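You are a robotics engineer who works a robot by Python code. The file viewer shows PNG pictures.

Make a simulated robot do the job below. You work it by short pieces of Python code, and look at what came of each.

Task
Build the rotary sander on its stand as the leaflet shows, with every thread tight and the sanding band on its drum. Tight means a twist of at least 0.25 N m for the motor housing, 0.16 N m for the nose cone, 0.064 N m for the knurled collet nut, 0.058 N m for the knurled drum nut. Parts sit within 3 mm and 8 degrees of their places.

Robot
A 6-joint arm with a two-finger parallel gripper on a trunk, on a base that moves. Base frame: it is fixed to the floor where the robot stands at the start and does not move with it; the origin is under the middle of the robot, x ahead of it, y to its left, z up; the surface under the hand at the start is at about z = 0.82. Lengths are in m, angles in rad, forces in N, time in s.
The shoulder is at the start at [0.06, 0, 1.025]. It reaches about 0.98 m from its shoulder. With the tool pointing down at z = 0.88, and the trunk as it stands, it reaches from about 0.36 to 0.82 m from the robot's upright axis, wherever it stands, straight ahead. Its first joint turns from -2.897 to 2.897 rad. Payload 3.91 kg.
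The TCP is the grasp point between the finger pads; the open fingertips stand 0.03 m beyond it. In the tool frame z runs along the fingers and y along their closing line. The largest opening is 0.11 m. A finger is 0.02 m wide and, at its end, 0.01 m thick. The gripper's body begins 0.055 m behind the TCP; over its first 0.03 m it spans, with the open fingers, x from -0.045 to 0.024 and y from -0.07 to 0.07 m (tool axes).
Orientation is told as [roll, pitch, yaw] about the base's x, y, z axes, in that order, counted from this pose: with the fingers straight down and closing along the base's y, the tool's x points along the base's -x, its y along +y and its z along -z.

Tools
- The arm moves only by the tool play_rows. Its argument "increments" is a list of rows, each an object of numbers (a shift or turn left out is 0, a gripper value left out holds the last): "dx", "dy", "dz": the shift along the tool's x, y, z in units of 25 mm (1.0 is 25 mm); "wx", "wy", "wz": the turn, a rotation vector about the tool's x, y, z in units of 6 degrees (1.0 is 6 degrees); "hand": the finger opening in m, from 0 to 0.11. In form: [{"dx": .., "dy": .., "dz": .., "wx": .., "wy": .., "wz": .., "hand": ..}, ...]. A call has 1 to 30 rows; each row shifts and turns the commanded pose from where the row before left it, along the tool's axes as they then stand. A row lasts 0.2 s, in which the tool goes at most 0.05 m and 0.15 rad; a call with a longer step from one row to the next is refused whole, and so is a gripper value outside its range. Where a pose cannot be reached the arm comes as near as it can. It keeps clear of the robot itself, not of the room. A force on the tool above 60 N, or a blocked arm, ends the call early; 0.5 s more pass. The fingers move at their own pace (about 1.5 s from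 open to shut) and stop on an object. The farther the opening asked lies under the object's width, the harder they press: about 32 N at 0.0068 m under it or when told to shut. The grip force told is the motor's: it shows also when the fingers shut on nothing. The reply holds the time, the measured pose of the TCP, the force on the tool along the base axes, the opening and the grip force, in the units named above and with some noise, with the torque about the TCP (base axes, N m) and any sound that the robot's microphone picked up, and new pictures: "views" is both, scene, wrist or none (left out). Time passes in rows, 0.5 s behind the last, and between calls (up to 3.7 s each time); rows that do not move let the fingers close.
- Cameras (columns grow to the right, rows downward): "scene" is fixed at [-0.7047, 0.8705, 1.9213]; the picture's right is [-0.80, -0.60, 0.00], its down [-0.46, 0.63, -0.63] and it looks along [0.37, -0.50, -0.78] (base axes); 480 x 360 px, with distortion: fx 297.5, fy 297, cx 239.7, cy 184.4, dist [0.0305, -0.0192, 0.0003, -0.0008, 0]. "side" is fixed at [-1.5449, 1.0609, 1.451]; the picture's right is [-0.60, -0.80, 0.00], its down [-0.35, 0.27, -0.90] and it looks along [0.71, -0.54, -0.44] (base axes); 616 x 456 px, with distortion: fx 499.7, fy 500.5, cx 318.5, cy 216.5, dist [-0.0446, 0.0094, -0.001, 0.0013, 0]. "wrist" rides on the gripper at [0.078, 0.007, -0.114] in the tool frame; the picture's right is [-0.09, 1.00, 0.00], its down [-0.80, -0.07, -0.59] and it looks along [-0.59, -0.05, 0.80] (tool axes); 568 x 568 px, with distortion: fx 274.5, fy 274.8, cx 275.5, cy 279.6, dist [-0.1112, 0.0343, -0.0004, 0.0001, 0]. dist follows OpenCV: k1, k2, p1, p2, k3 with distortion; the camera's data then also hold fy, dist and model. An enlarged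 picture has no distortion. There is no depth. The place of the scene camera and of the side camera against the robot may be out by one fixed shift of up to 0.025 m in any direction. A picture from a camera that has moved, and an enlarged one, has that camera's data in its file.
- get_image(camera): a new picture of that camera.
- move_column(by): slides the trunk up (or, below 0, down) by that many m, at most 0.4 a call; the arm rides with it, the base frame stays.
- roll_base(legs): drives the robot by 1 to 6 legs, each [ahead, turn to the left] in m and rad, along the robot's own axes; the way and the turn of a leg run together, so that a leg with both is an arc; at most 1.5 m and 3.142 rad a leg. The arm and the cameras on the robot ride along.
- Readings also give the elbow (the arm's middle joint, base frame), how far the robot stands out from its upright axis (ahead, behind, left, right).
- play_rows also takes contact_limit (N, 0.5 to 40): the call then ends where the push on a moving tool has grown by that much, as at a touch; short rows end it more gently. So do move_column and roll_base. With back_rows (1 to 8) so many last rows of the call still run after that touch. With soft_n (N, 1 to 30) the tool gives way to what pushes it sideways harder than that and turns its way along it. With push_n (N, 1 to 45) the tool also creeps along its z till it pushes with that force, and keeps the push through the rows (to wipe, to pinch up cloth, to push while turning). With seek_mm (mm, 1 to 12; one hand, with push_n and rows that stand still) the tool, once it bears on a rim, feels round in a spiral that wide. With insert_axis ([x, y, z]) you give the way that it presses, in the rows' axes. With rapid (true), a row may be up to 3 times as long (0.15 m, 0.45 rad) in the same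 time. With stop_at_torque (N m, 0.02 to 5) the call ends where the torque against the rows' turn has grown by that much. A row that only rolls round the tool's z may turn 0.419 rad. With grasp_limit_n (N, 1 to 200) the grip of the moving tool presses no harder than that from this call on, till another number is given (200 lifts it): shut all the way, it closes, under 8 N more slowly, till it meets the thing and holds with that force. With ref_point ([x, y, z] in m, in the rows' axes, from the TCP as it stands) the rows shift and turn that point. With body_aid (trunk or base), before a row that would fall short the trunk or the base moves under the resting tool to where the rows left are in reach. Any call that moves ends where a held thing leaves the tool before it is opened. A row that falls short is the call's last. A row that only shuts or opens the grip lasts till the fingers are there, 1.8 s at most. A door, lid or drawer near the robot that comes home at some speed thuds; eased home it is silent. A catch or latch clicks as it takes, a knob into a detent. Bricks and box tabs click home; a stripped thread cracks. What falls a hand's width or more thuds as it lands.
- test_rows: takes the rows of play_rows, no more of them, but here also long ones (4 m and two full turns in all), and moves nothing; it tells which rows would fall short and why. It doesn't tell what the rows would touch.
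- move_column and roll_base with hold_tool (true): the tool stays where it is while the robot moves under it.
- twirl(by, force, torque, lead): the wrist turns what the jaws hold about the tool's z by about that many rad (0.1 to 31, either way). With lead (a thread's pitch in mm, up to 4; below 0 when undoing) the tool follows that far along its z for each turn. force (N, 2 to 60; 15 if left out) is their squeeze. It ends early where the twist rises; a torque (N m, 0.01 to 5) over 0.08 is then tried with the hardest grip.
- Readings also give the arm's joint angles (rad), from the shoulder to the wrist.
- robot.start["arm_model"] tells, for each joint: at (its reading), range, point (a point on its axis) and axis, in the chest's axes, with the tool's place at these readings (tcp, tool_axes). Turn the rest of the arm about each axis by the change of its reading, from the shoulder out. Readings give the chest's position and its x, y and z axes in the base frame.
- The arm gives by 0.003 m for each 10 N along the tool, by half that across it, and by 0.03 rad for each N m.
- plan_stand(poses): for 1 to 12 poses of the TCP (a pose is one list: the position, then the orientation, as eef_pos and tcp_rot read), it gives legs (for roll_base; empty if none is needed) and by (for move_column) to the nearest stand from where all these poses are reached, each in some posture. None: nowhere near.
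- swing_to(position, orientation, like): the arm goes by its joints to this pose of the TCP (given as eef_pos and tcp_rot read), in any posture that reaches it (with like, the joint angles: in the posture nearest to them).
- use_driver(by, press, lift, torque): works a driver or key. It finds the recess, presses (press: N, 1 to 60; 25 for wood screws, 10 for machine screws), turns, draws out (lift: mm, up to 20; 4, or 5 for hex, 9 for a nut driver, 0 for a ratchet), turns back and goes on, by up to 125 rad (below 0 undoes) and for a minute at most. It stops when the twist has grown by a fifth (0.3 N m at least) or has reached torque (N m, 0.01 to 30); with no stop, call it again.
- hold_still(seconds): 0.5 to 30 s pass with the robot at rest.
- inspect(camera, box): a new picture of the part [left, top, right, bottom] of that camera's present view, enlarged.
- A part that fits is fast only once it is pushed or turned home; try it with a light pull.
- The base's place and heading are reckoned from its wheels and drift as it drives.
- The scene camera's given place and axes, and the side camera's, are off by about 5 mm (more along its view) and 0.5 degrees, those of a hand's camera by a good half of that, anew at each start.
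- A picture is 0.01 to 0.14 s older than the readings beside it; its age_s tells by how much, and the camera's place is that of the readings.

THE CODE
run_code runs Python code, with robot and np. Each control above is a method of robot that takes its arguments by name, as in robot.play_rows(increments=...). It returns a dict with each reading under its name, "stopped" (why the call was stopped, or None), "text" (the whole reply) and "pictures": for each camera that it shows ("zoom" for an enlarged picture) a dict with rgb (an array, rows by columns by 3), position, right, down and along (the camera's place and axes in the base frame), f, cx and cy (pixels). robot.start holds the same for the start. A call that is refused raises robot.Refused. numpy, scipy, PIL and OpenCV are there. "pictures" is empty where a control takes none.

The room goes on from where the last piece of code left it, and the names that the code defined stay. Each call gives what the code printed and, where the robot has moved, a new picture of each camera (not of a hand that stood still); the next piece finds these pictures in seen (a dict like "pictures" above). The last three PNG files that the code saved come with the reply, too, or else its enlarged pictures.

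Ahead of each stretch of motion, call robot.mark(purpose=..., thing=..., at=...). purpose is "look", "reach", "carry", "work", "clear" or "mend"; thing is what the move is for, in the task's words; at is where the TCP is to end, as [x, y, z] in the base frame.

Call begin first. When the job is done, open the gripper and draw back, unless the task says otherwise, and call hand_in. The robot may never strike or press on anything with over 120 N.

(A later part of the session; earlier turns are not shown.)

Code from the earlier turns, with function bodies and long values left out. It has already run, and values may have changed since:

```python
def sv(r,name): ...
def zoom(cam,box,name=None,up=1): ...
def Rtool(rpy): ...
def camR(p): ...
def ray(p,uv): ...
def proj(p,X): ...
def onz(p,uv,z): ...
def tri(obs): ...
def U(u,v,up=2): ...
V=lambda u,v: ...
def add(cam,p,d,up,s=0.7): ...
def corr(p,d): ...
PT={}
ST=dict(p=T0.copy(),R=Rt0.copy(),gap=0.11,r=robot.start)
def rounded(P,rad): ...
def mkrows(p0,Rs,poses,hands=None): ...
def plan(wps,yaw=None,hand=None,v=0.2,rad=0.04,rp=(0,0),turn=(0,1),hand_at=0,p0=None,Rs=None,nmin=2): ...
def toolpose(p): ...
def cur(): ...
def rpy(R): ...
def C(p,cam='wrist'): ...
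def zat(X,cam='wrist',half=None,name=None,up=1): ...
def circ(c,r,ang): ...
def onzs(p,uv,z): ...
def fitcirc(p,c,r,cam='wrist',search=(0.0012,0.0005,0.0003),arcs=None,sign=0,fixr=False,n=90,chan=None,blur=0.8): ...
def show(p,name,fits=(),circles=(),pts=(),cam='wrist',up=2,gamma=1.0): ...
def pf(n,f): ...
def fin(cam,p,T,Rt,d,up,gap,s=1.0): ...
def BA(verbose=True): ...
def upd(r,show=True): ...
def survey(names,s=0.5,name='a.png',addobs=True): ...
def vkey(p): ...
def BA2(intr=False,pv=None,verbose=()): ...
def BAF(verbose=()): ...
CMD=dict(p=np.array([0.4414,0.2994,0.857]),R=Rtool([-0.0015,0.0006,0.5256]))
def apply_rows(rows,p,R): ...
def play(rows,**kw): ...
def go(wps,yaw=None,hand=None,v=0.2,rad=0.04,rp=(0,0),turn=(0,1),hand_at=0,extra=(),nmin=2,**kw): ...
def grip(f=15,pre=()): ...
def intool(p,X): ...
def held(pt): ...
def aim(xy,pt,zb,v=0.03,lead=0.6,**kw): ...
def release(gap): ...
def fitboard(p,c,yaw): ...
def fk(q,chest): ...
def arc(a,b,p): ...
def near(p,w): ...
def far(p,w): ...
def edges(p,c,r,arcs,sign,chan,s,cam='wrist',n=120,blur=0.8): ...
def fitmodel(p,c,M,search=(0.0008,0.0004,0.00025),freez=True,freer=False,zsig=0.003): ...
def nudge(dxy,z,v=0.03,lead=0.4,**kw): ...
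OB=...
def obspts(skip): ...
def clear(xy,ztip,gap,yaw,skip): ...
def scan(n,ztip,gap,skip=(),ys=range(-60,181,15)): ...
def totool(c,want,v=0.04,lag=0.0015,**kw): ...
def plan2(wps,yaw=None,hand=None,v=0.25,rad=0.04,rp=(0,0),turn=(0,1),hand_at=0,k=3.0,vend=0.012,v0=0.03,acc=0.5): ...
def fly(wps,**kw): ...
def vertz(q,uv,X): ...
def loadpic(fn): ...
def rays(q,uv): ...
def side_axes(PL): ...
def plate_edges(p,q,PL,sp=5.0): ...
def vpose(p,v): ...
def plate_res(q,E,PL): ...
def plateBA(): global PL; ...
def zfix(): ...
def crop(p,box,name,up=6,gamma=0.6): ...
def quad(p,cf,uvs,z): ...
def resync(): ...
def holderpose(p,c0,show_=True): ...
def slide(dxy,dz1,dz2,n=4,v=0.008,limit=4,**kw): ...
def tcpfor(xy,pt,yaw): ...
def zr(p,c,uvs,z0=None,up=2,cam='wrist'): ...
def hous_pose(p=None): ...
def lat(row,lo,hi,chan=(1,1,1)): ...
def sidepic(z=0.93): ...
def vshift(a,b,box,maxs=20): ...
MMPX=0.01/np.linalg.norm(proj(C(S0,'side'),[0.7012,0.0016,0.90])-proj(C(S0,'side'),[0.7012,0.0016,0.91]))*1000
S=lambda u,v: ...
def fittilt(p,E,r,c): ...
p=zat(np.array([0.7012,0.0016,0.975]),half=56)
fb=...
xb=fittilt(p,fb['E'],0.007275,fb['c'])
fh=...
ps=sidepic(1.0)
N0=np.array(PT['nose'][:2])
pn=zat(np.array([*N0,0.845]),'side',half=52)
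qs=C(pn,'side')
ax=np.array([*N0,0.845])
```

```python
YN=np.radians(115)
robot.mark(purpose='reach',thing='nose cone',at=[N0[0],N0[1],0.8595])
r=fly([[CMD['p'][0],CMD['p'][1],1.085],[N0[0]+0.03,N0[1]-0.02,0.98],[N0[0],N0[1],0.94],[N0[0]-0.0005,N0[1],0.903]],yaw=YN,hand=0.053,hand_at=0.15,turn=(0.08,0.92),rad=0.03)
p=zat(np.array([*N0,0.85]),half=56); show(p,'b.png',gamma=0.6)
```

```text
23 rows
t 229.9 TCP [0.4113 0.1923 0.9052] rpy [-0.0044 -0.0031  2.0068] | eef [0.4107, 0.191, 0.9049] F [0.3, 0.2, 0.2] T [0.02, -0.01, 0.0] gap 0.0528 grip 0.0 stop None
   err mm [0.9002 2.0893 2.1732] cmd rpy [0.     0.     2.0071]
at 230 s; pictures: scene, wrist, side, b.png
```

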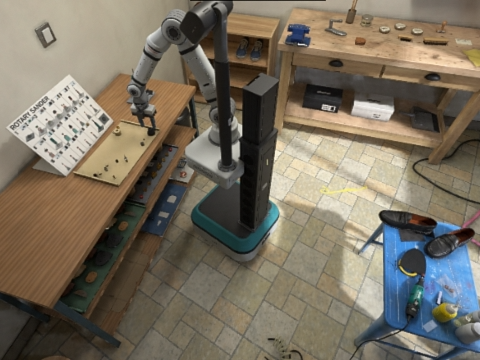

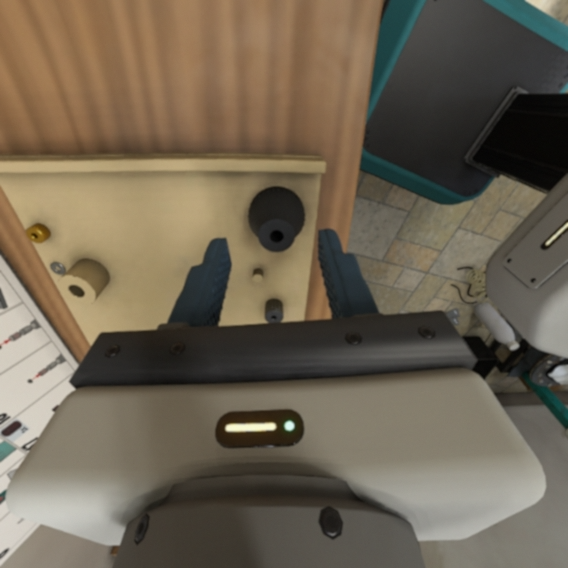

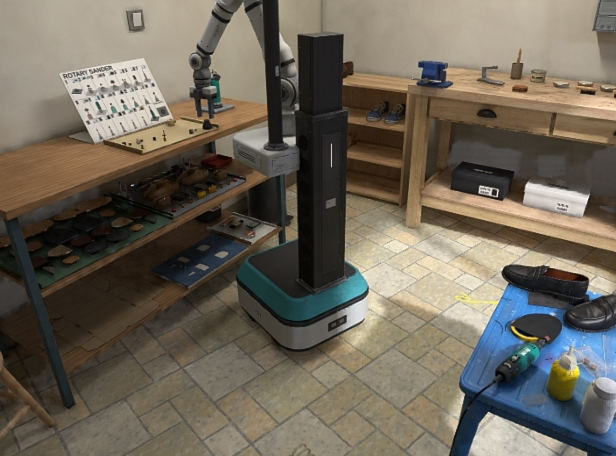

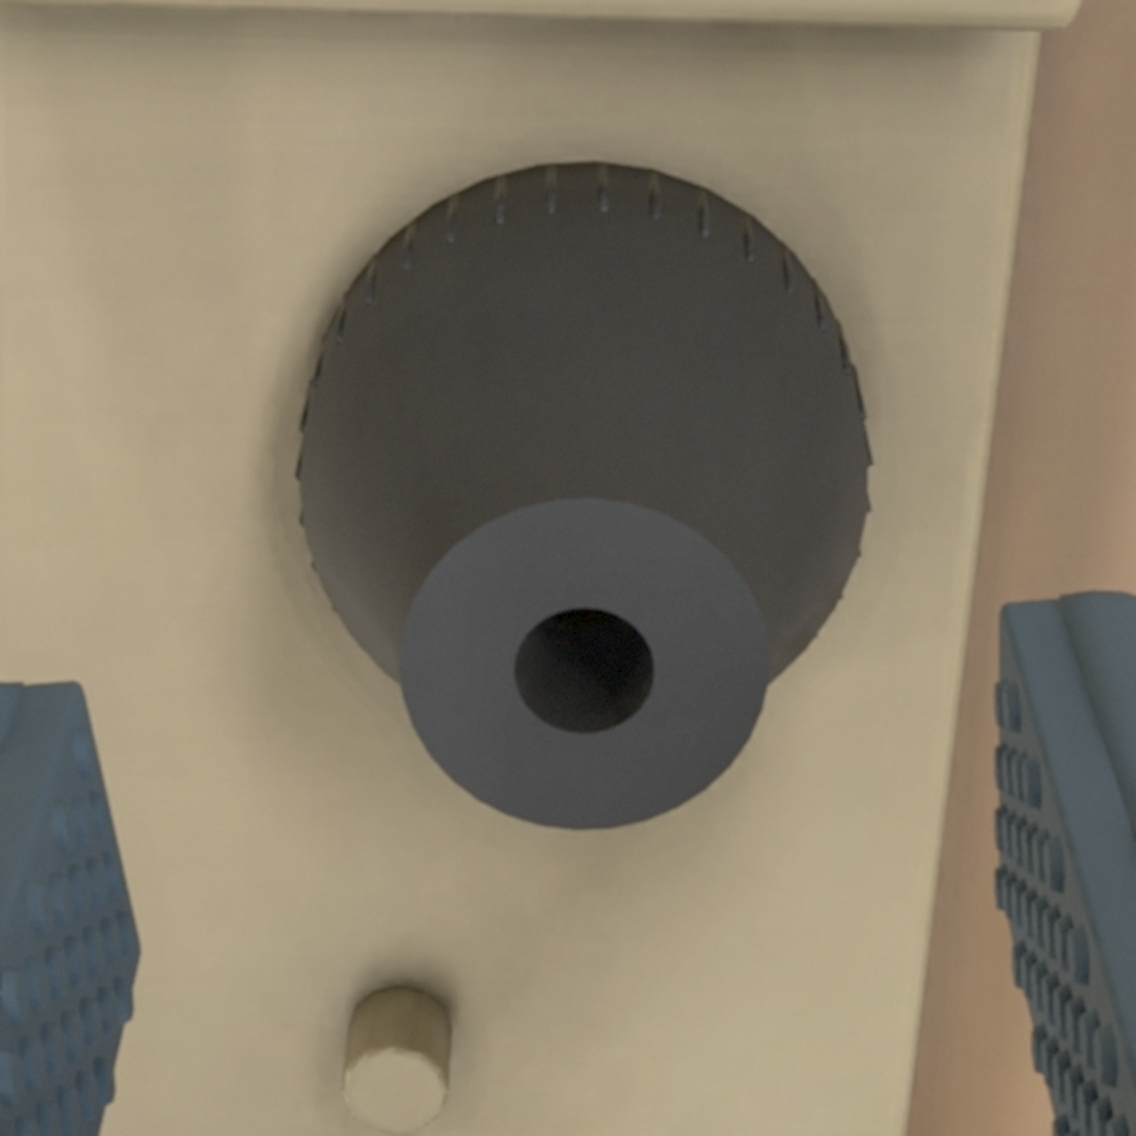

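```python
zt=0.8639+zfix(); c0=onz(C(p),U(584,671),zt)
f=fitcirc(p,c0,0.0044,sign=1,search=(0.0005,0.0003)); pf('hole',f)
f2=fitcirc(p,c0,0.0117,sign=0,search=(0.0006,0.0003)); pf('top',f2)
f3=fitcirc(p,[*c0[:2],0.827+zfix()],0.0208,sign=1,arcs=[arc(115,245,p)],search=(0.001,0.0005,0.0003)); pf('foot',f3)
print(intool(p,f['c']),intool(p,f3['c']))
show(p,'b.png',fits=[f,f2,f3],gamma=0.6,up=1.5)
ZN={n:zat(np.array(PT[n]),half=48) for n in ['washer','dnut','cnut']}
show(ZN['washer'],'a.png',gamma=0.8,up=2)
```

```text
hole [0.4103 0.1899 0.8642] d 8.90 mad 0.008 frac 1.00
top [0.4103 0.1899 0.8642] d 23.56 mad 0.019 frac 0.99
foot [0.4103 0.19   0.8273] d 41.07 mad 0.020 frac 1.00
[0.0019 0.0021 0.0409] [0.0019 0.0023 0.0778]
at 230 s; pictures: b.png, a.png
```

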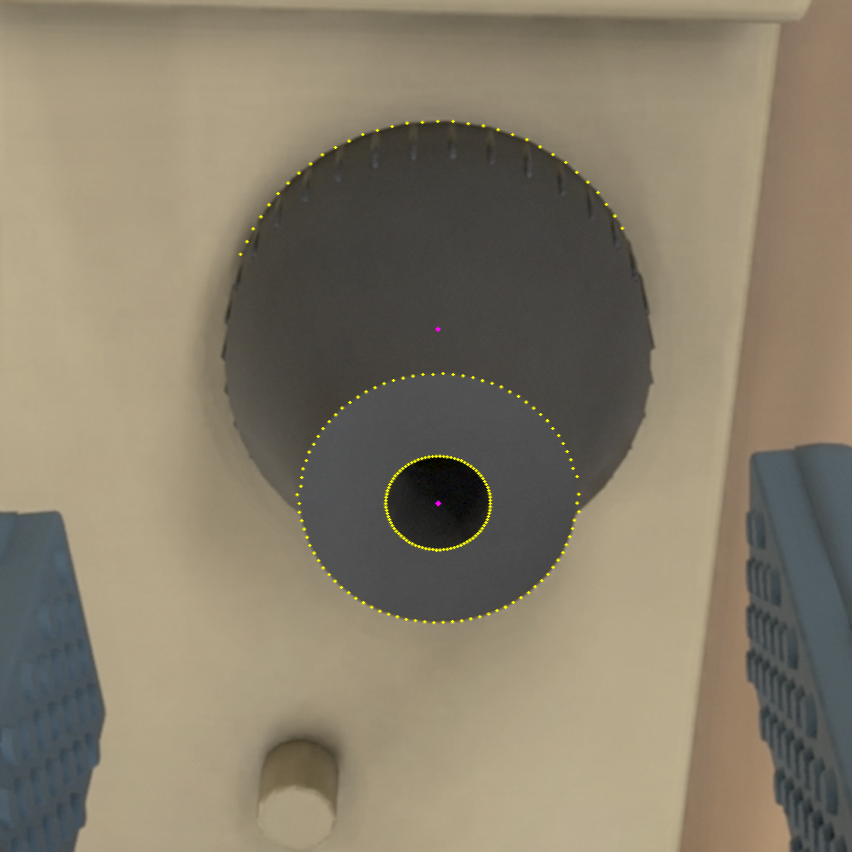

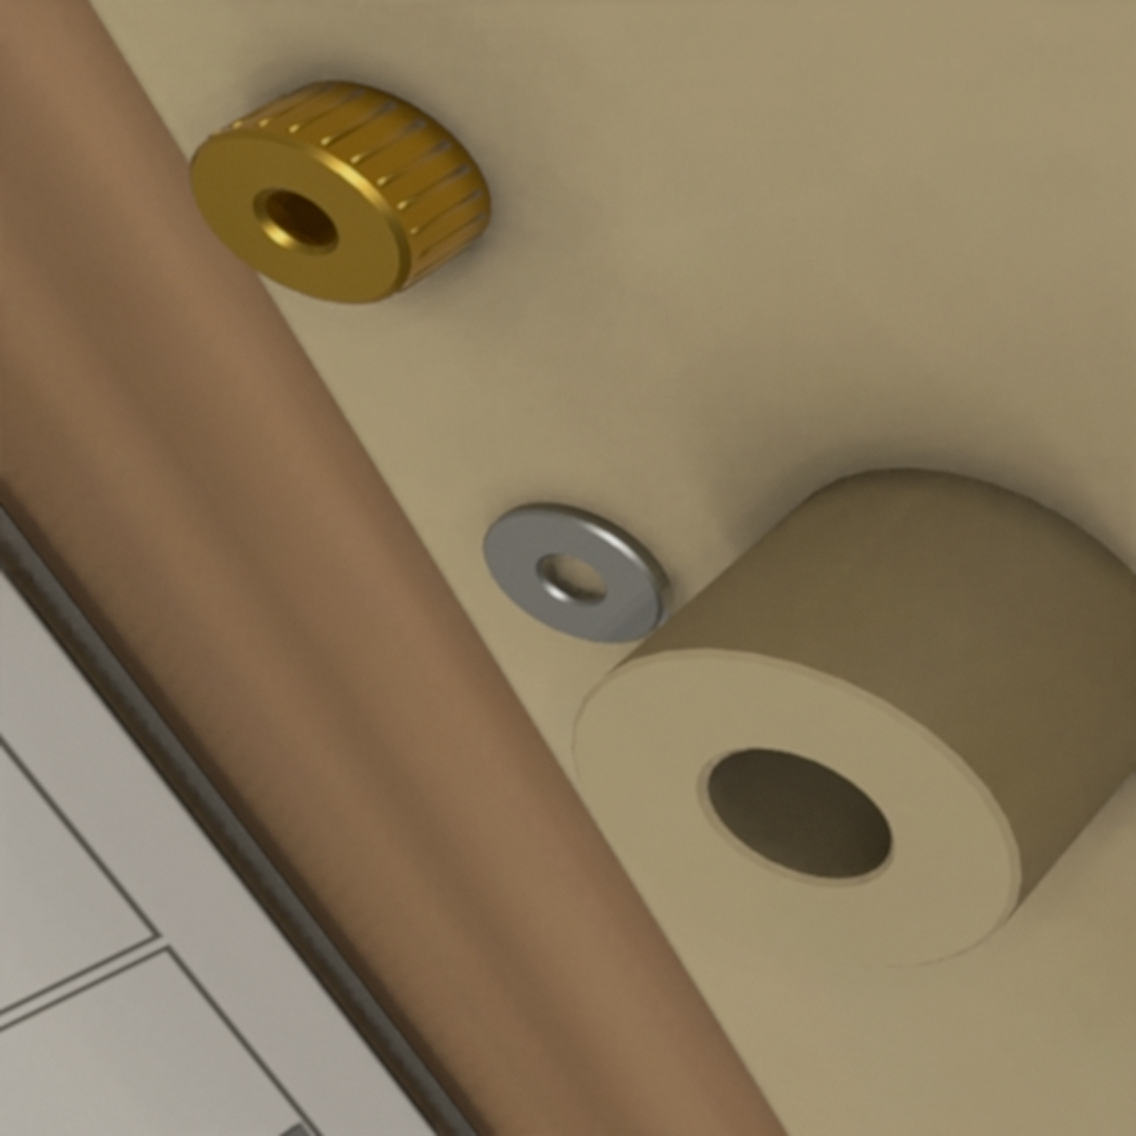

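```python
NOSE=[(0.00445,0,None,1),(0.01178,0,None,0),(0.020535,-0.0369,[(130,230)],1)]
r=nudge([-0.0008,-0.0018],CMD['p'][2]-(0.0778-0.032),v=0.06)
p=zat(held([0,0,0.01]),half=64); f=fitmodel(p,held([0,0,-0.0049]),NOSE,search=(0.0025,0.0008,0.0003),freez=True,zsig=0.02); show(p,'a.png',fits=[f],gamma=0.6,up=1.5)
if abs(intool(p,f['c'])[0])<0.0013 and abs(intool(p,f['c'])[2]+0.0049)<0.0015:
    r=grip(22)
    p=zat(held([0,0,0.01]),half=64); f=fitmodel(p,held([0,0,-0.0049]),NOSE,search=(0.0025,0.0008,0.0003),freez=True,zsig=0.02); show(p,'b.png',fits=[f],gamma=0.6,up=1.5)
```

```text
t 231.6 TCP [0.4093 0.1899 0.8589] rpy [-0.004  -0.0018  2.0067] | eef [0.41, 0.1884, 0.8606] F [0.6, 0.3, 0.6] T [-0.02, -0.02, 0.02] gap 0.0528 grip 0.1 stop None
   err mm [-0.2699  1.4453  1.6725] cmd rpy [0.     0.     2.0071]
fit [0.4094 0.1895 0.8627] tool [ 0.0004  0.0001 -0.0038] mad 0.021 frac [np.float64(1.0), np.float64(0.59), np.float64(1.0)] 
t 233.0 TCP [0.4116 0.1904 0.8606] rpy [-0.0032 -0.0026  2.0063] | eef [0.4108, 0.188, 0.8609] F [0.6, 0.5, 0.3] T [0.01, -0.01, 0.03] gap 0.0401 grip 20.2 stop None
  >> mean force: [0.09, 0.14, -0.08]
   err mm [2.0391 1.9939 3.4253] cmd rpy [0.     0.     2.0071]
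fit [0.4118 0.1904 0.8653] tool [ 0.0001 -0.0002 -0.0046] mad 0.024 frac [np.float64(1.0), np.float64(0.61), np.float64(1.0)]
at 233 s; pictures: scene, wrist, side, a.png, b.png
```

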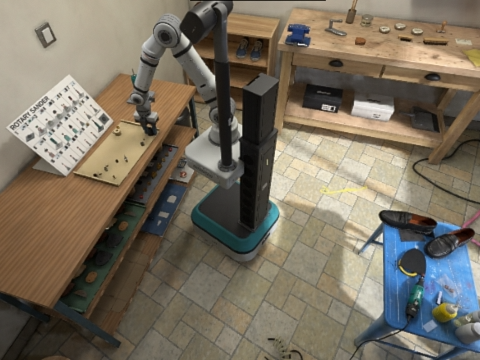

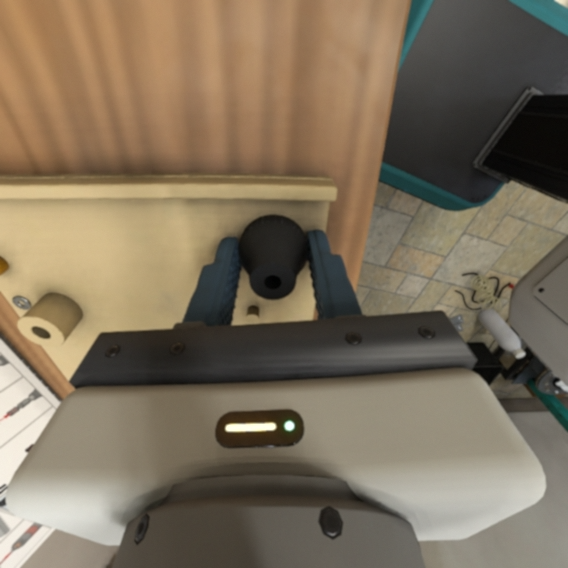

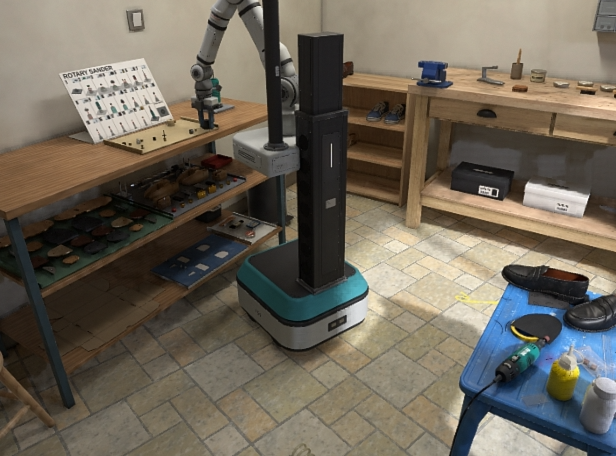

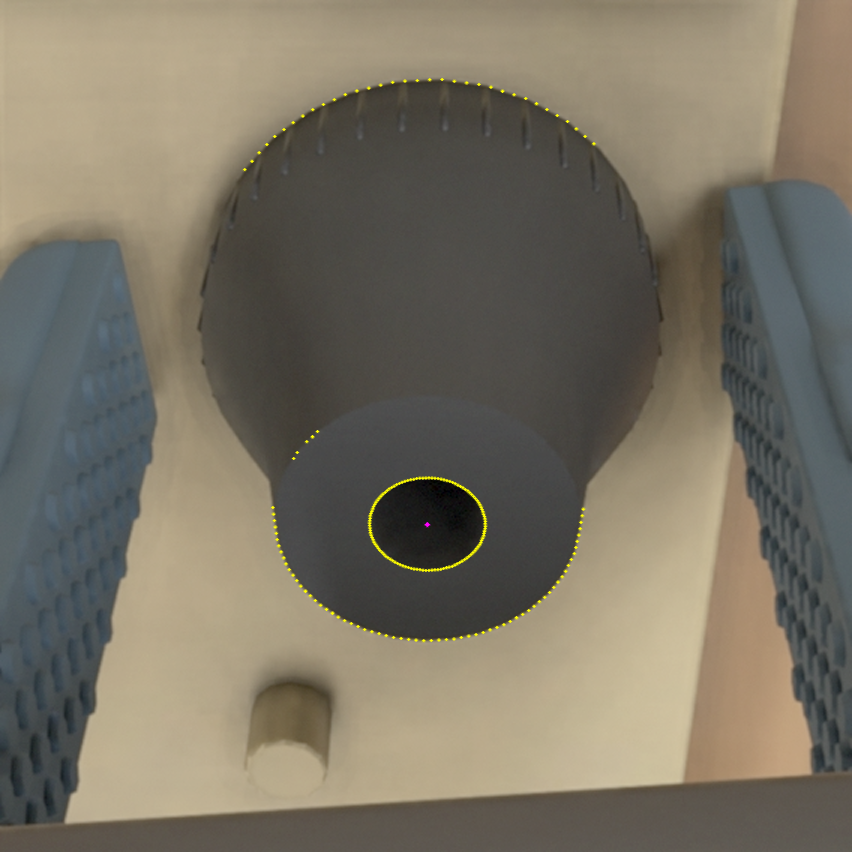

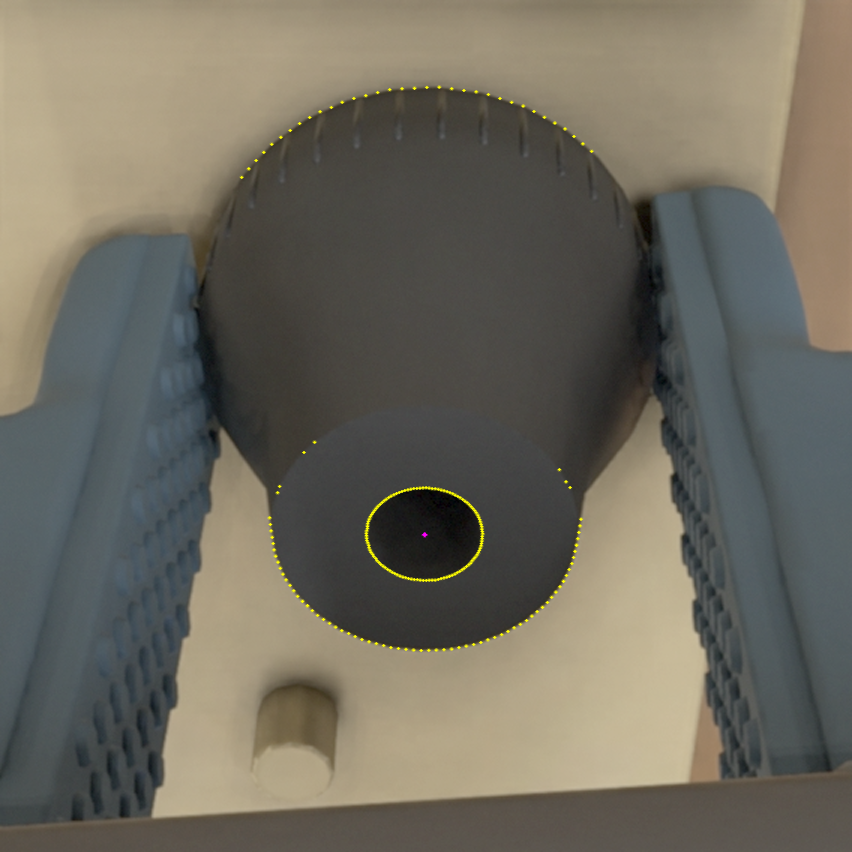

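```python
OB.pop('nose',None); PN=intool(p,f['c'])
Y0=np.radians(158); xy=np.array([0.7000,0.0010])
robot.mark(purpose='carry',thing='nose cone',at=[0.7008,0.0016,1.003])
r=fly([[CMD['p'][0],CMD['p'][1],0.94],[0.55,0.10,1.06],[xy[0]-0.025,xy[1]+0.015,1.085],[xy[0],xy[1],1.075],[xy[0],xy[1],1.045]],yaw=Y0,turn=(0.15,0.9),rad=0.03)
p=zat(held([0.005,0,0.04]),half=72)
f=fitmodel(p,held(PN),NOSE,search=(0.0015,0.0008,0.0003),freez=True,zsig=0.02)
fh=fitmodel(p,[0.7008,0.0018,0.9712+zfix()],[(0.02095,-0.0046,[(120,240)],1,(1,-1,0)),(0.01595,0,[(125,235)],-1)],search=(0.003,0.001,0.0003),freez=False); show(p,'b.png',fits=[fh,f],up=2,gamma=0.7)
print(1000*(fh['c']-f['c']))
ps=sidepic(1.0); crop(ps,[250,130,370,300],'a.png',up=6,gamma=0.8)
```

```text
15 rows
t 236.5 TCP [0.7016 0.0011 1.0509] rpy [-0.0029  0.0018  2.7543] | eef [0.7005, 0.0001, 1.0495] F [0.0, 0.7, 0.5] T [-0.01, -0.01, 0.0] gap 0.0401 grip 20.6 stop None
   err mm [1.5936 0.0594 5.8787] cmd rpy [0.     0.     2.7576]
fit [0.7019 0.0011 1.0556] tool [ 0.0002 -0.0002 -0.0047] mad 0.027 frac [np.float64(1.0), np.float64(0.76), np.float64(0.94)] 
fit [0.7012 0.0014 0.9721] tool [-0.0006  0.0001  0.0788] mad 0.053 frac [np.float64(0.9), np.float64(1.0)] 
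[ -0.6512   0.2987 -83.5158]
at 237 s; pictures: scene, wrist, side, b.png, a.png
```

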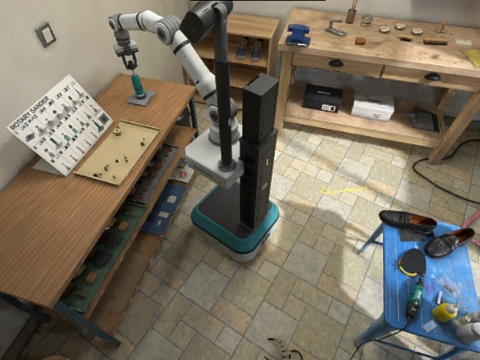

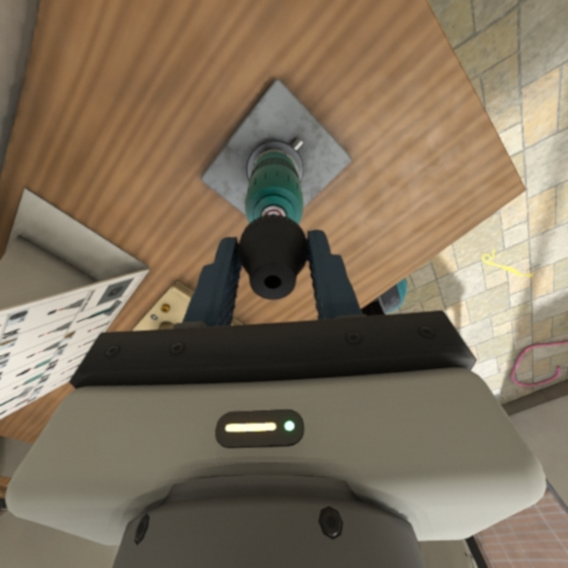

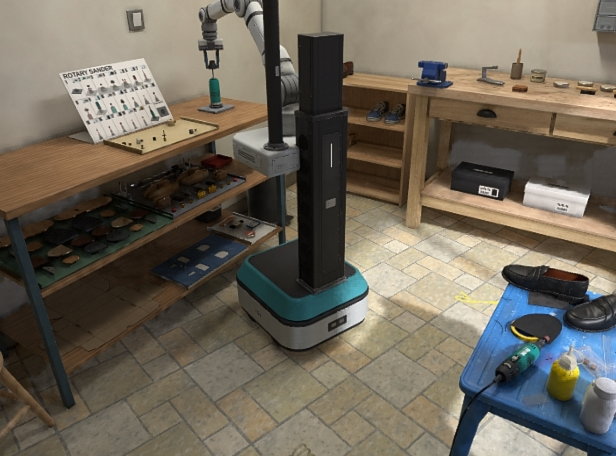

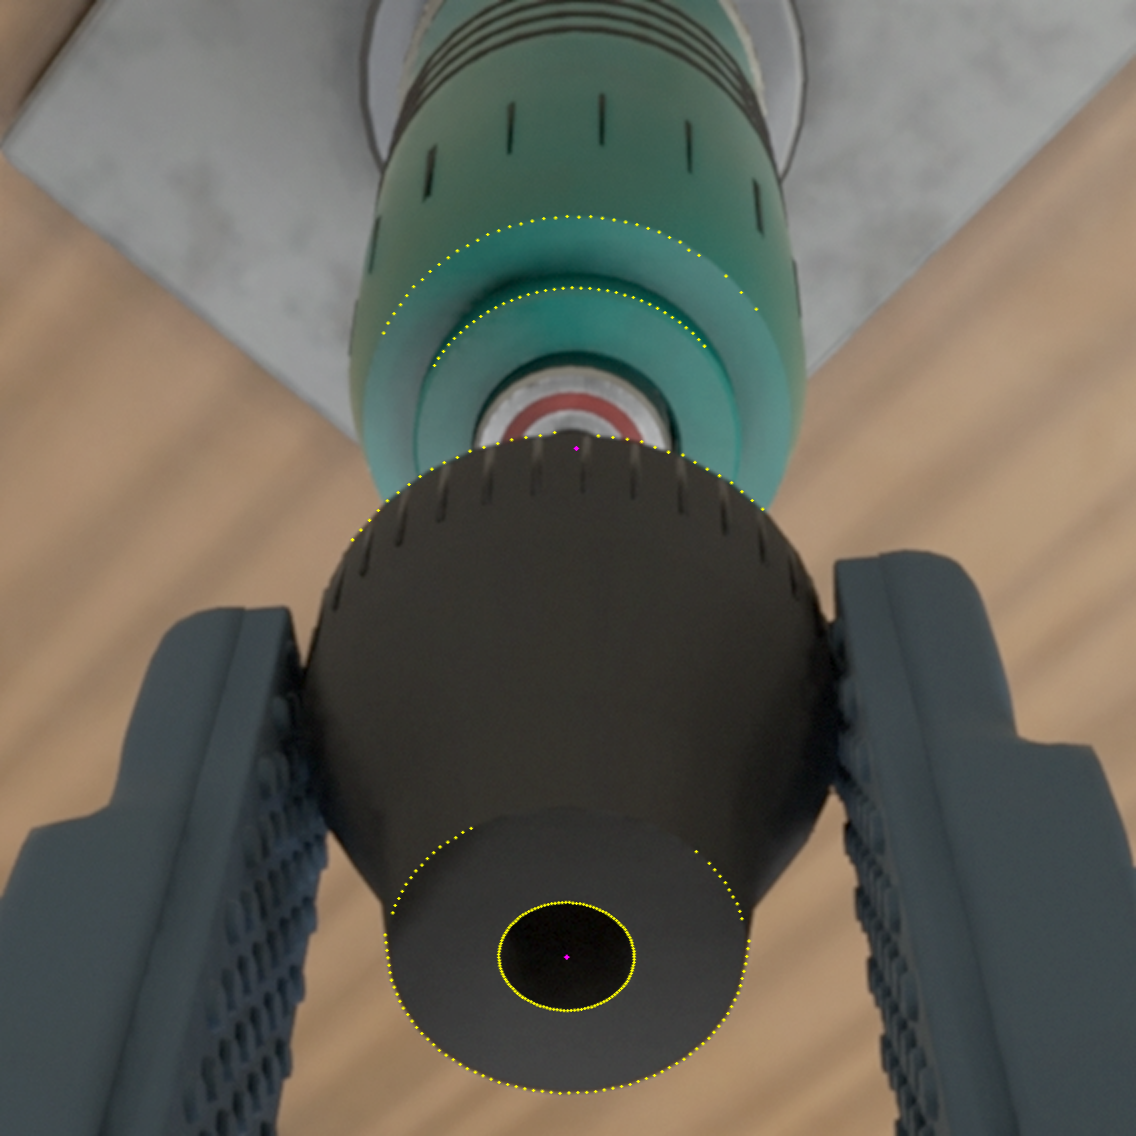

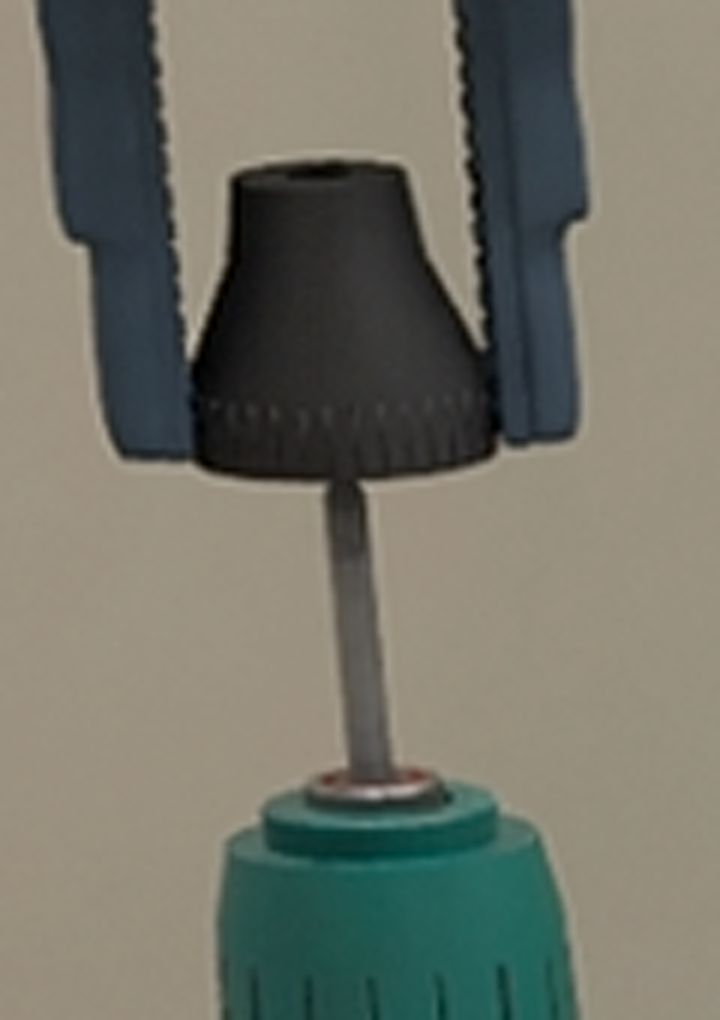

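```python
r=nudge([0.0,0.0],CMD['p'][2]-0.0415,v=0.03,lead=0.15,contact_limit=3)
p=zat(held([0.005,0,0.03]),half=72)
f=fitmodel(p,held(PN),[(0.01178,0,[(0,60),(300,360)],0),(0.00445,0,[(100,260)],1),NOSE[2]],search=(0.0015,0.0008,0.0003),freez=True,zsig=0.02)
fh=fitmodel(p,[0.7008,0.0018,0.9712+zfix()],[(0.02095,-0.0046,[(140,220)],1,(1,-1,0))],search=(0.002,0.001,0.0003),freez=False); show(p,'b.png',fits=[fh,f],up=2,gamma=0.7)
print(1000*(fh['c']-f['c']))
ps=sidepic(1.0); crop(ps,[250,170,370,300],'a.png',up=8,gamma=0.8)
```

```text
t 238.9 TCP [0.6996 0.0013 1.0063] rpy [-0.0024  0.0004  2.7539] | eef [0.6992, 0.0014, 1.0064] F [0.7, -0.4, -0.6] T [0.01, 0.0, 0.01] gap 0.0399 grip 20.2 stop None
   err mm [-0.3644  0.2946  2.7859] cmd rpy [0.     0.     2.7576]
fit [0.6995 0.0015 1.0105] tool [-0.0002 -0.0002 -0.0042] mad 0.019 frac [np.float64(1.0), np.float64(1.0), np.float64(0.62)] 
fit [0.702  0.0024 0.9713] tool [ 0.0018 -0.0019  0.0349] mad 0.058 frac [np.float64(0.59)] 
[  2.4869   0.8846 -39.1298]
at 239 s; pictures: scene, wrist, side, b.png, a.png
```

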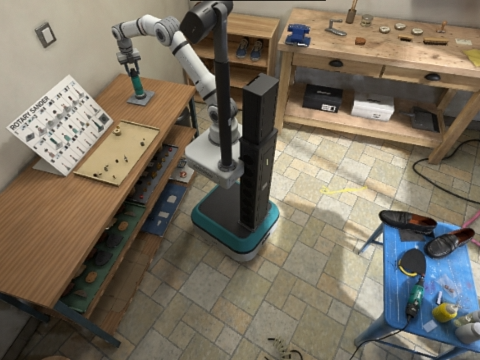

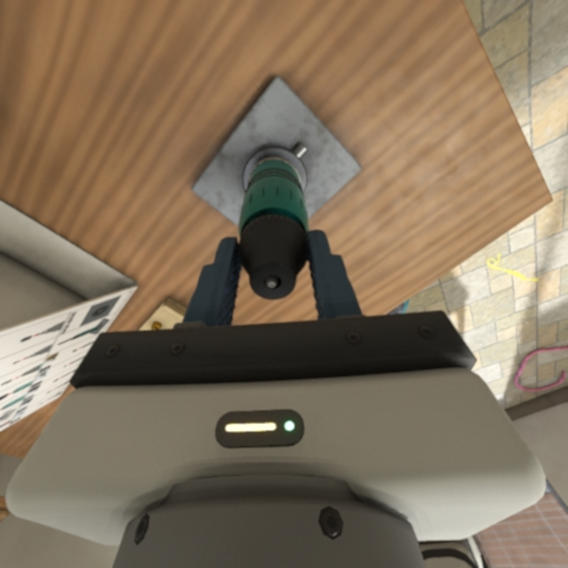

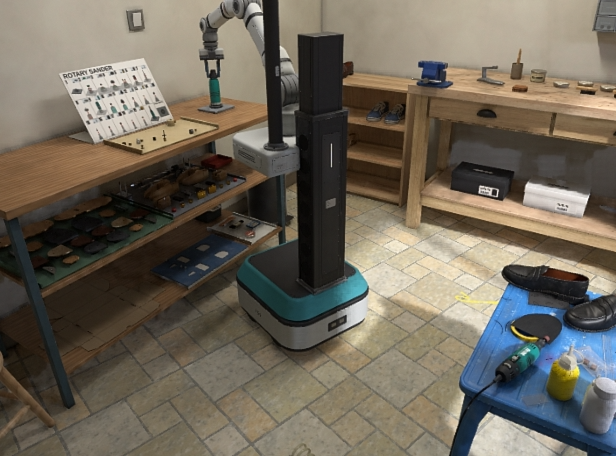

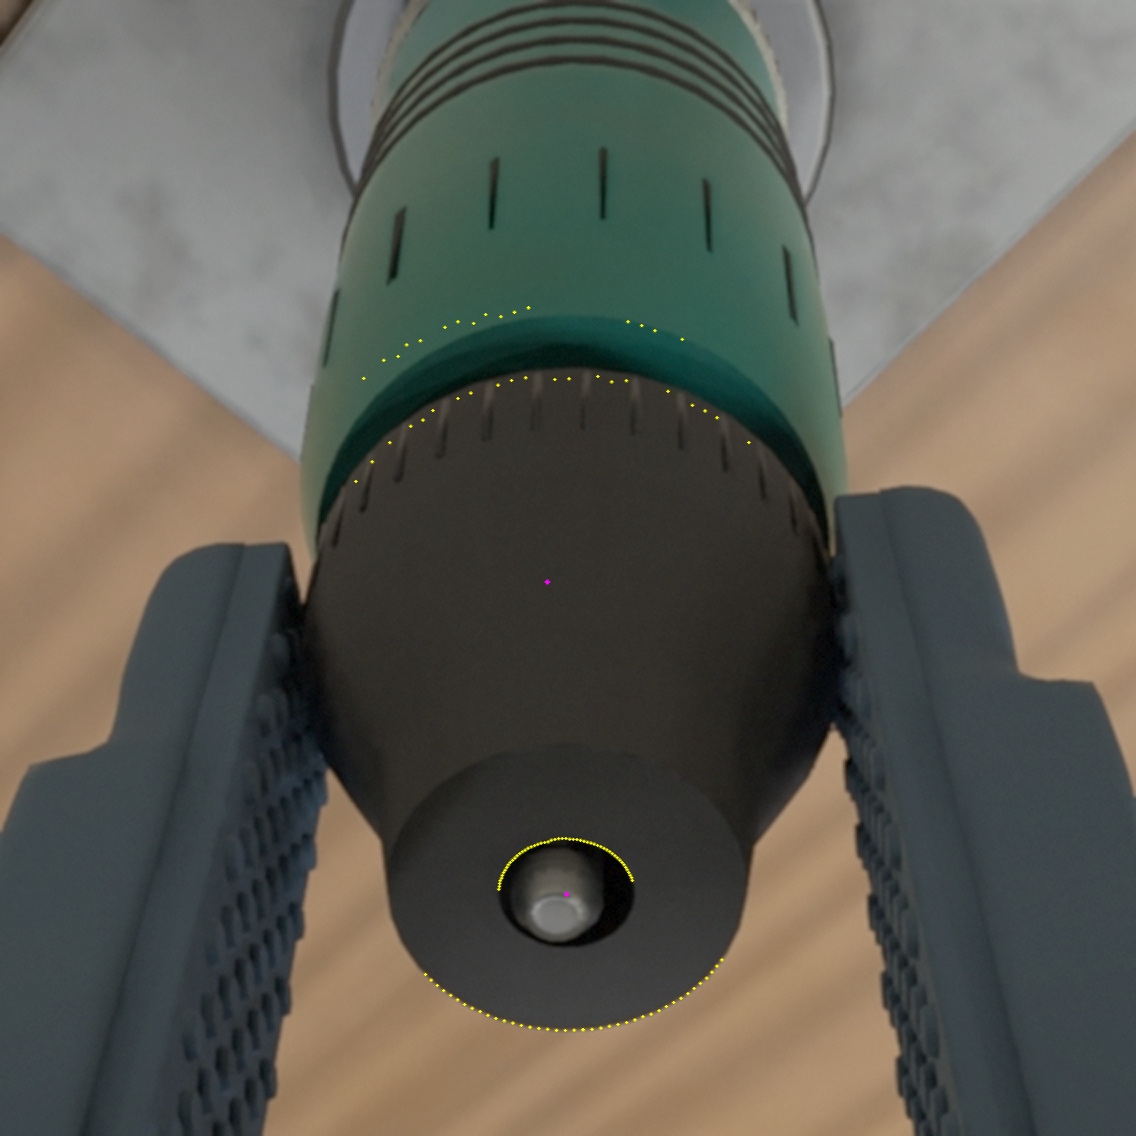

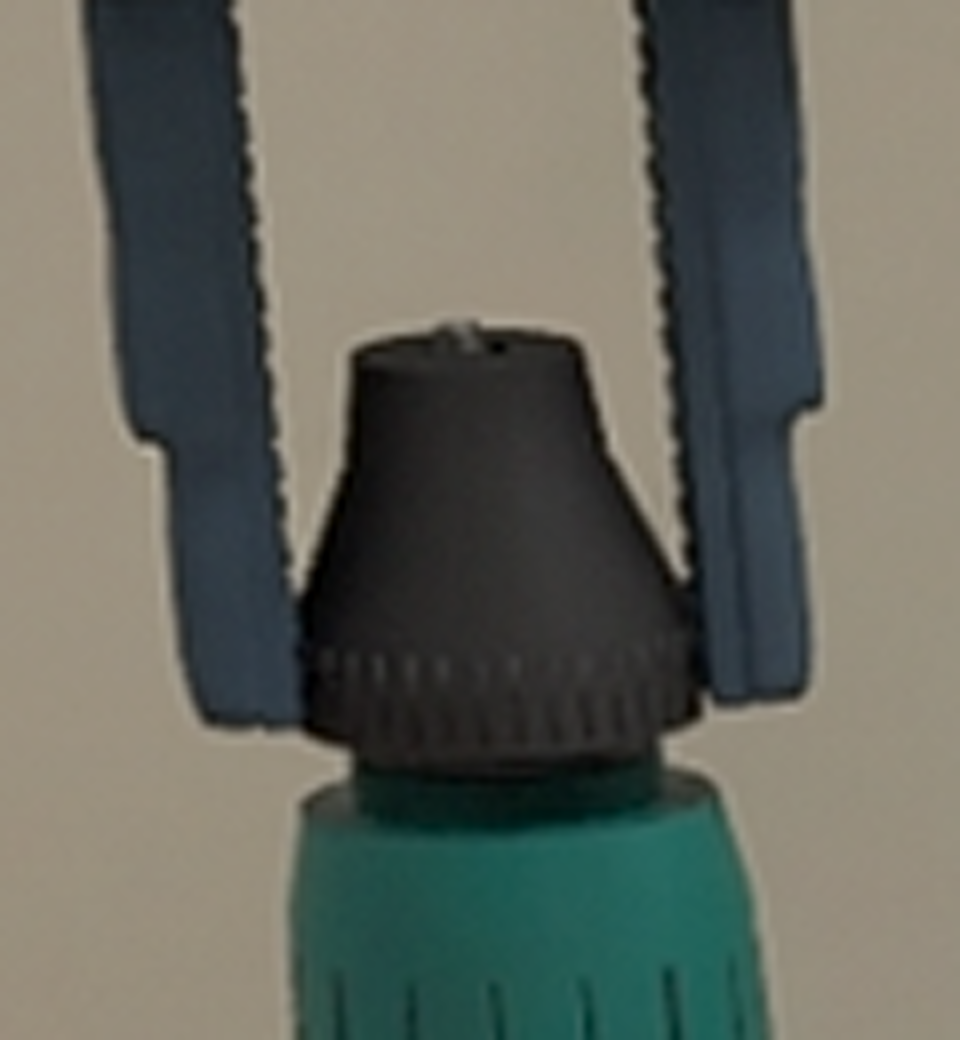

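```python
fh=fitmodel(p,[0.7000,0.0016,0.9712+zfix()],[(0.02095,-0.0046,[(125,235)],1,(1,0,0))],search=(0.0012,0.0006,0.0003),freez=False); show(p,'b.png',fits=[fh],up=1.5,gamma=0.7)
print(1000*(fh['c']-held(PN)))
```

```text
fit [0.7006 0.0009 0.9713] tool [0.0011 0.0001 0.0349] mad 0.017 frac [np.float64(1.0)] 
[  0.8677  -0.5269 -39.5891]
at 239 s; pictures: b.png
```

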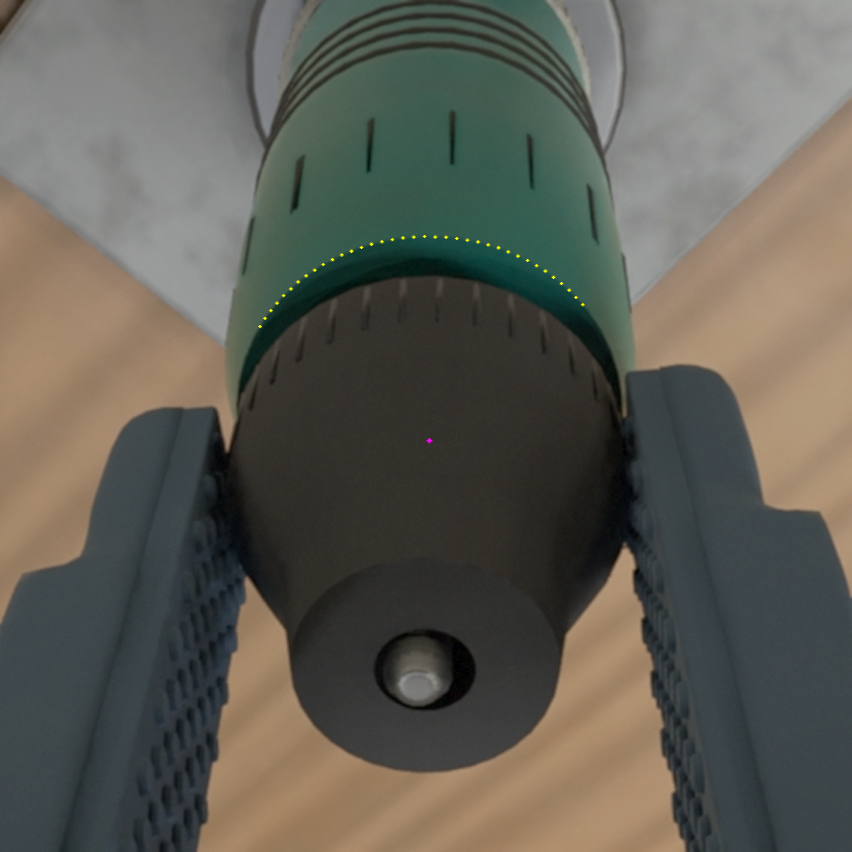

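```python
r=nudge([0.0005,-0.0002],CMD['p'][2]-0.009,v=0.01,lead=0.1,contact_limit=4)
p=zat(held([0.005,0,0.03]),half=72)
NT=[(0.01178,0,[(0,60),(300,360)],0),(0.00445,0,[(100,260)],1)]
f=fitmodel(p,held(PN),NT,search=(0.0015,0.0008,0.0003),freez=True,zsig=0.001)
fh=fitmodel(p,[*ST['p'][:2],0.9712+zfix()],[(0.02095,-0.0046,[(125,235)],1,(1,0,0))],search=(0.0015,0.0006,0.0003),freez=False); show(p,'b.png',fits=[fh,f],up=1.5,gamma=0.7)
print(1000*(fh['c']-f['c']))
S0=sidepic(1.0); crop(S0,[250,170,370,300],'a.png',up=8,gamma=0.8)
```

```text
t 240.3 TCP [0.7003 0.0019 1.003 ] rpy [-0.0021  0.0003  2.7532] | eef [0.6996, 0.0, 1.0034] F [-0.3, 0.1, 1.1] T [-0.02, 0.01, 0.0] gap 0.0399 grip 19.9 stop stopped in row 5: the force on the tool changed by as much as was asked; the commanded pose now lies on the row's line, as far along as the tool got
  >> stopped in row 5: the force on the tool changed by as much as was asked; the commanded pose now lies on the row's line, as far along as the tool got
   err mm [-0.166  1.113  0.   ] cmd rpy [0.     0.     2.7576]
fit [0.7006 0.0019 1.0075] tool [ 0.0003 -0.0001 -0.0045] mad 0.012 frac [np.float64(1.0), np.float64(1.0)] 
fit [0.7009 0.0017 0.9712] tool [0.0006 0.     0.0318] mad 0.021 frac [np.float64(1.0)] 
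[  0.2353  -0.1689 -36.2636]
at 240 s; pictures: scene, wrist, side, b.png, a.png
```

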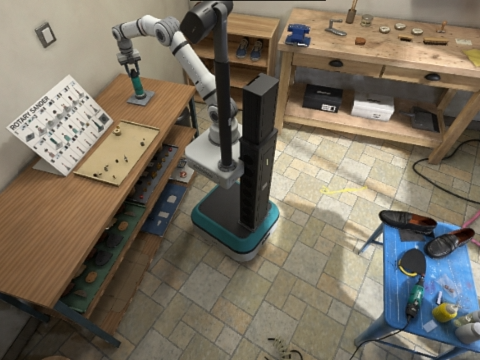

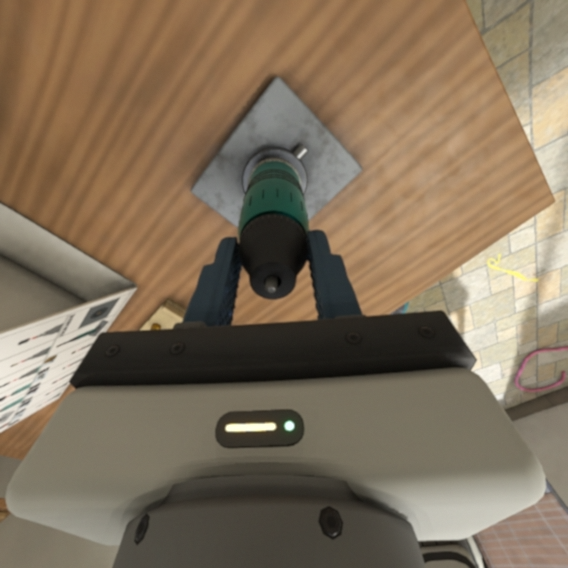

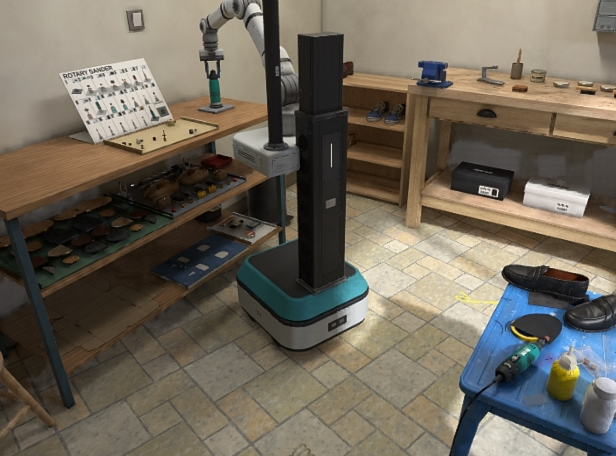

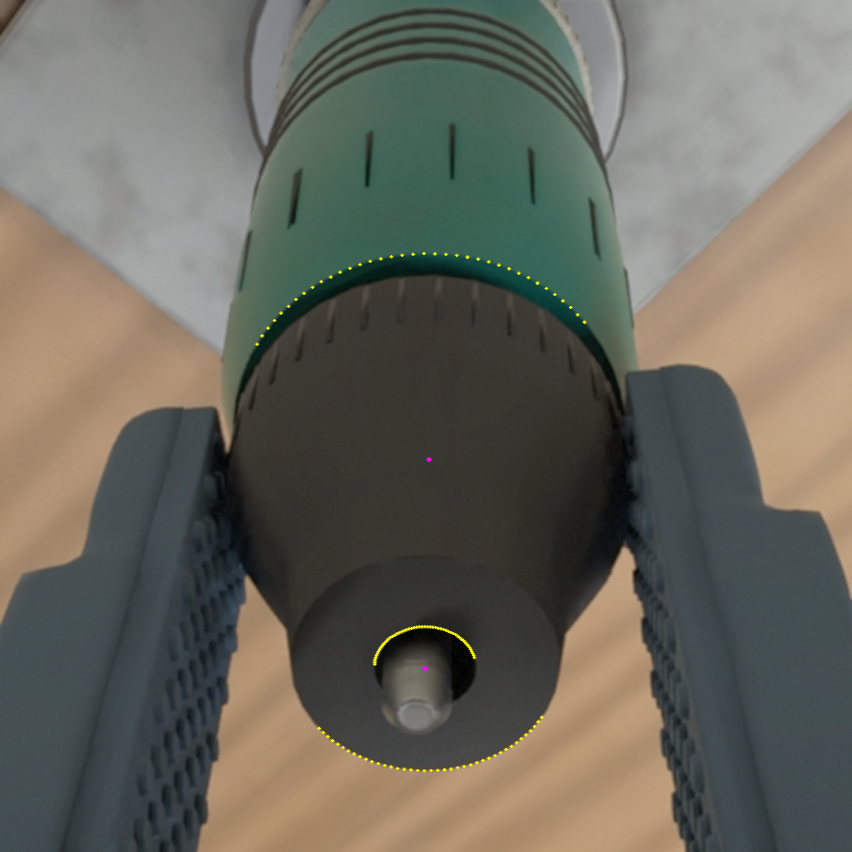

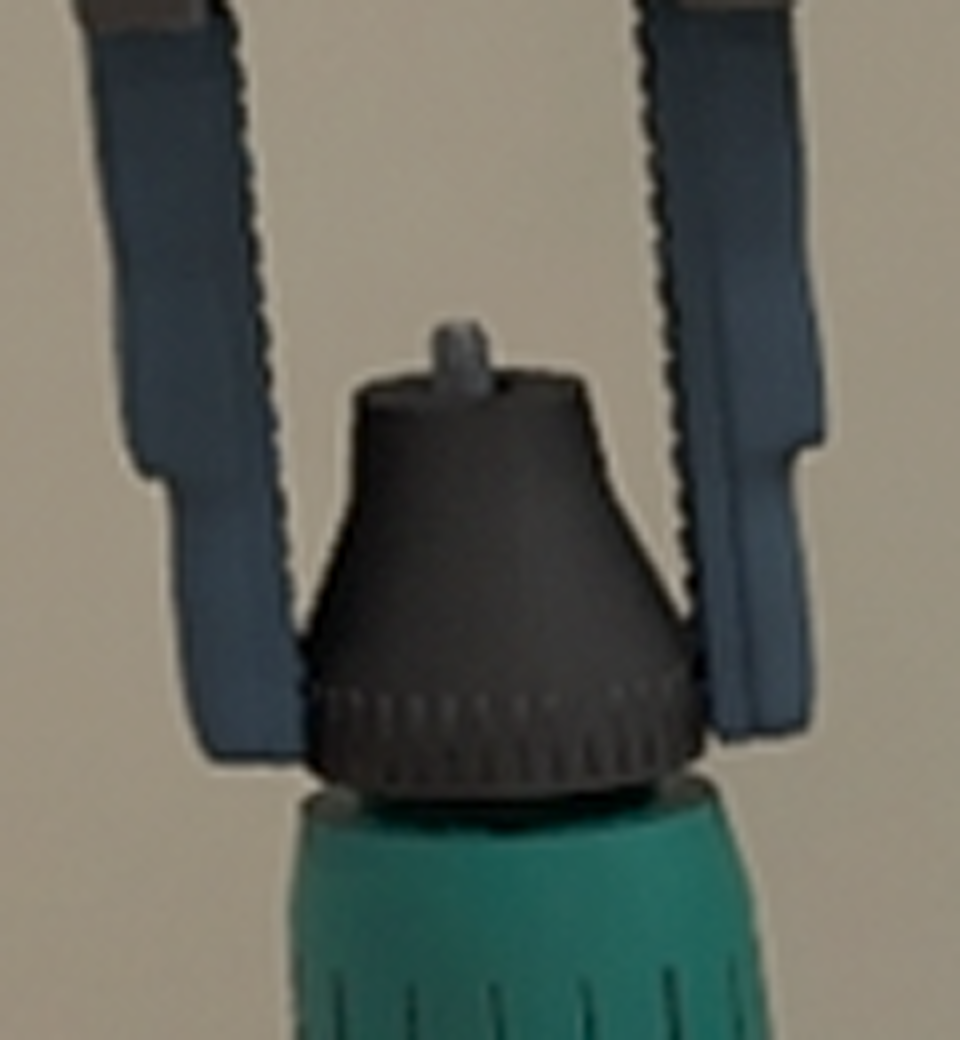

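```python
def roll_rows(a,w=3.5,**extra):
    """rows that turn about the tool's z by a rad, eased in and out"""
    u=abs(a)/np.radians(6); n=int(np.ceil((u+w)/w)); prof=np.ones(n); prof[0]=prof[-1]=0.5
    if n>5: prof[0]=prof[-1]=0.35; prof[1]=prof[-2]=0.75
    while (prof*u/prof.sum()).max()>w: prof=np.insert(prof,2,1.0)
    return [dict(wz=float(np.sign(a)*x),**extra) for x in prof*u/prof.sum()]
def stroke(a,push,tq,w=3.5,**kw):
    rows=roll_rows(a,w); r=robot.play_rows(increments=rows,push_n=push,stop_at_torque=tq,**kw); upd(r)
    y=rpy(CMD['R'])[2]-a if not r['stopped'] else r['tcp_rot'][2]
    CMD['R']=Rtool([0,0,y]); CMD['p'][2]=ST['p'][2]-0.0003*push; return r
robot.mark(purpose='work',thing='nose cone',at=[0.7008,0.0016,0.999])
r=stroke(5.5,4,0.11)
S1=sidepic(1.0); sc,s=vshift(S0,S1,[296,210,324,228],9); print('sank mm',s*MMPX,sc)
crop(S1,[250,170,370,300],'a.png',up=8,gamma=0.8)
```

```text
t 244.3 TCP [0.7004 0.0006 1.0015] rpy [ 0.0008  0.0011 -2.747 ] | eef [0.6989, 0.0008, 1.0015] F [-0.5, -0.1, 5.1] T [0.02, -0.02, 0.04] gap 0.0399 grip 20.6 stop None
sank mm 1.9284585239733187 0.5070360048334409
at 244 s; pictures: scene, wrist, side, a.png
```

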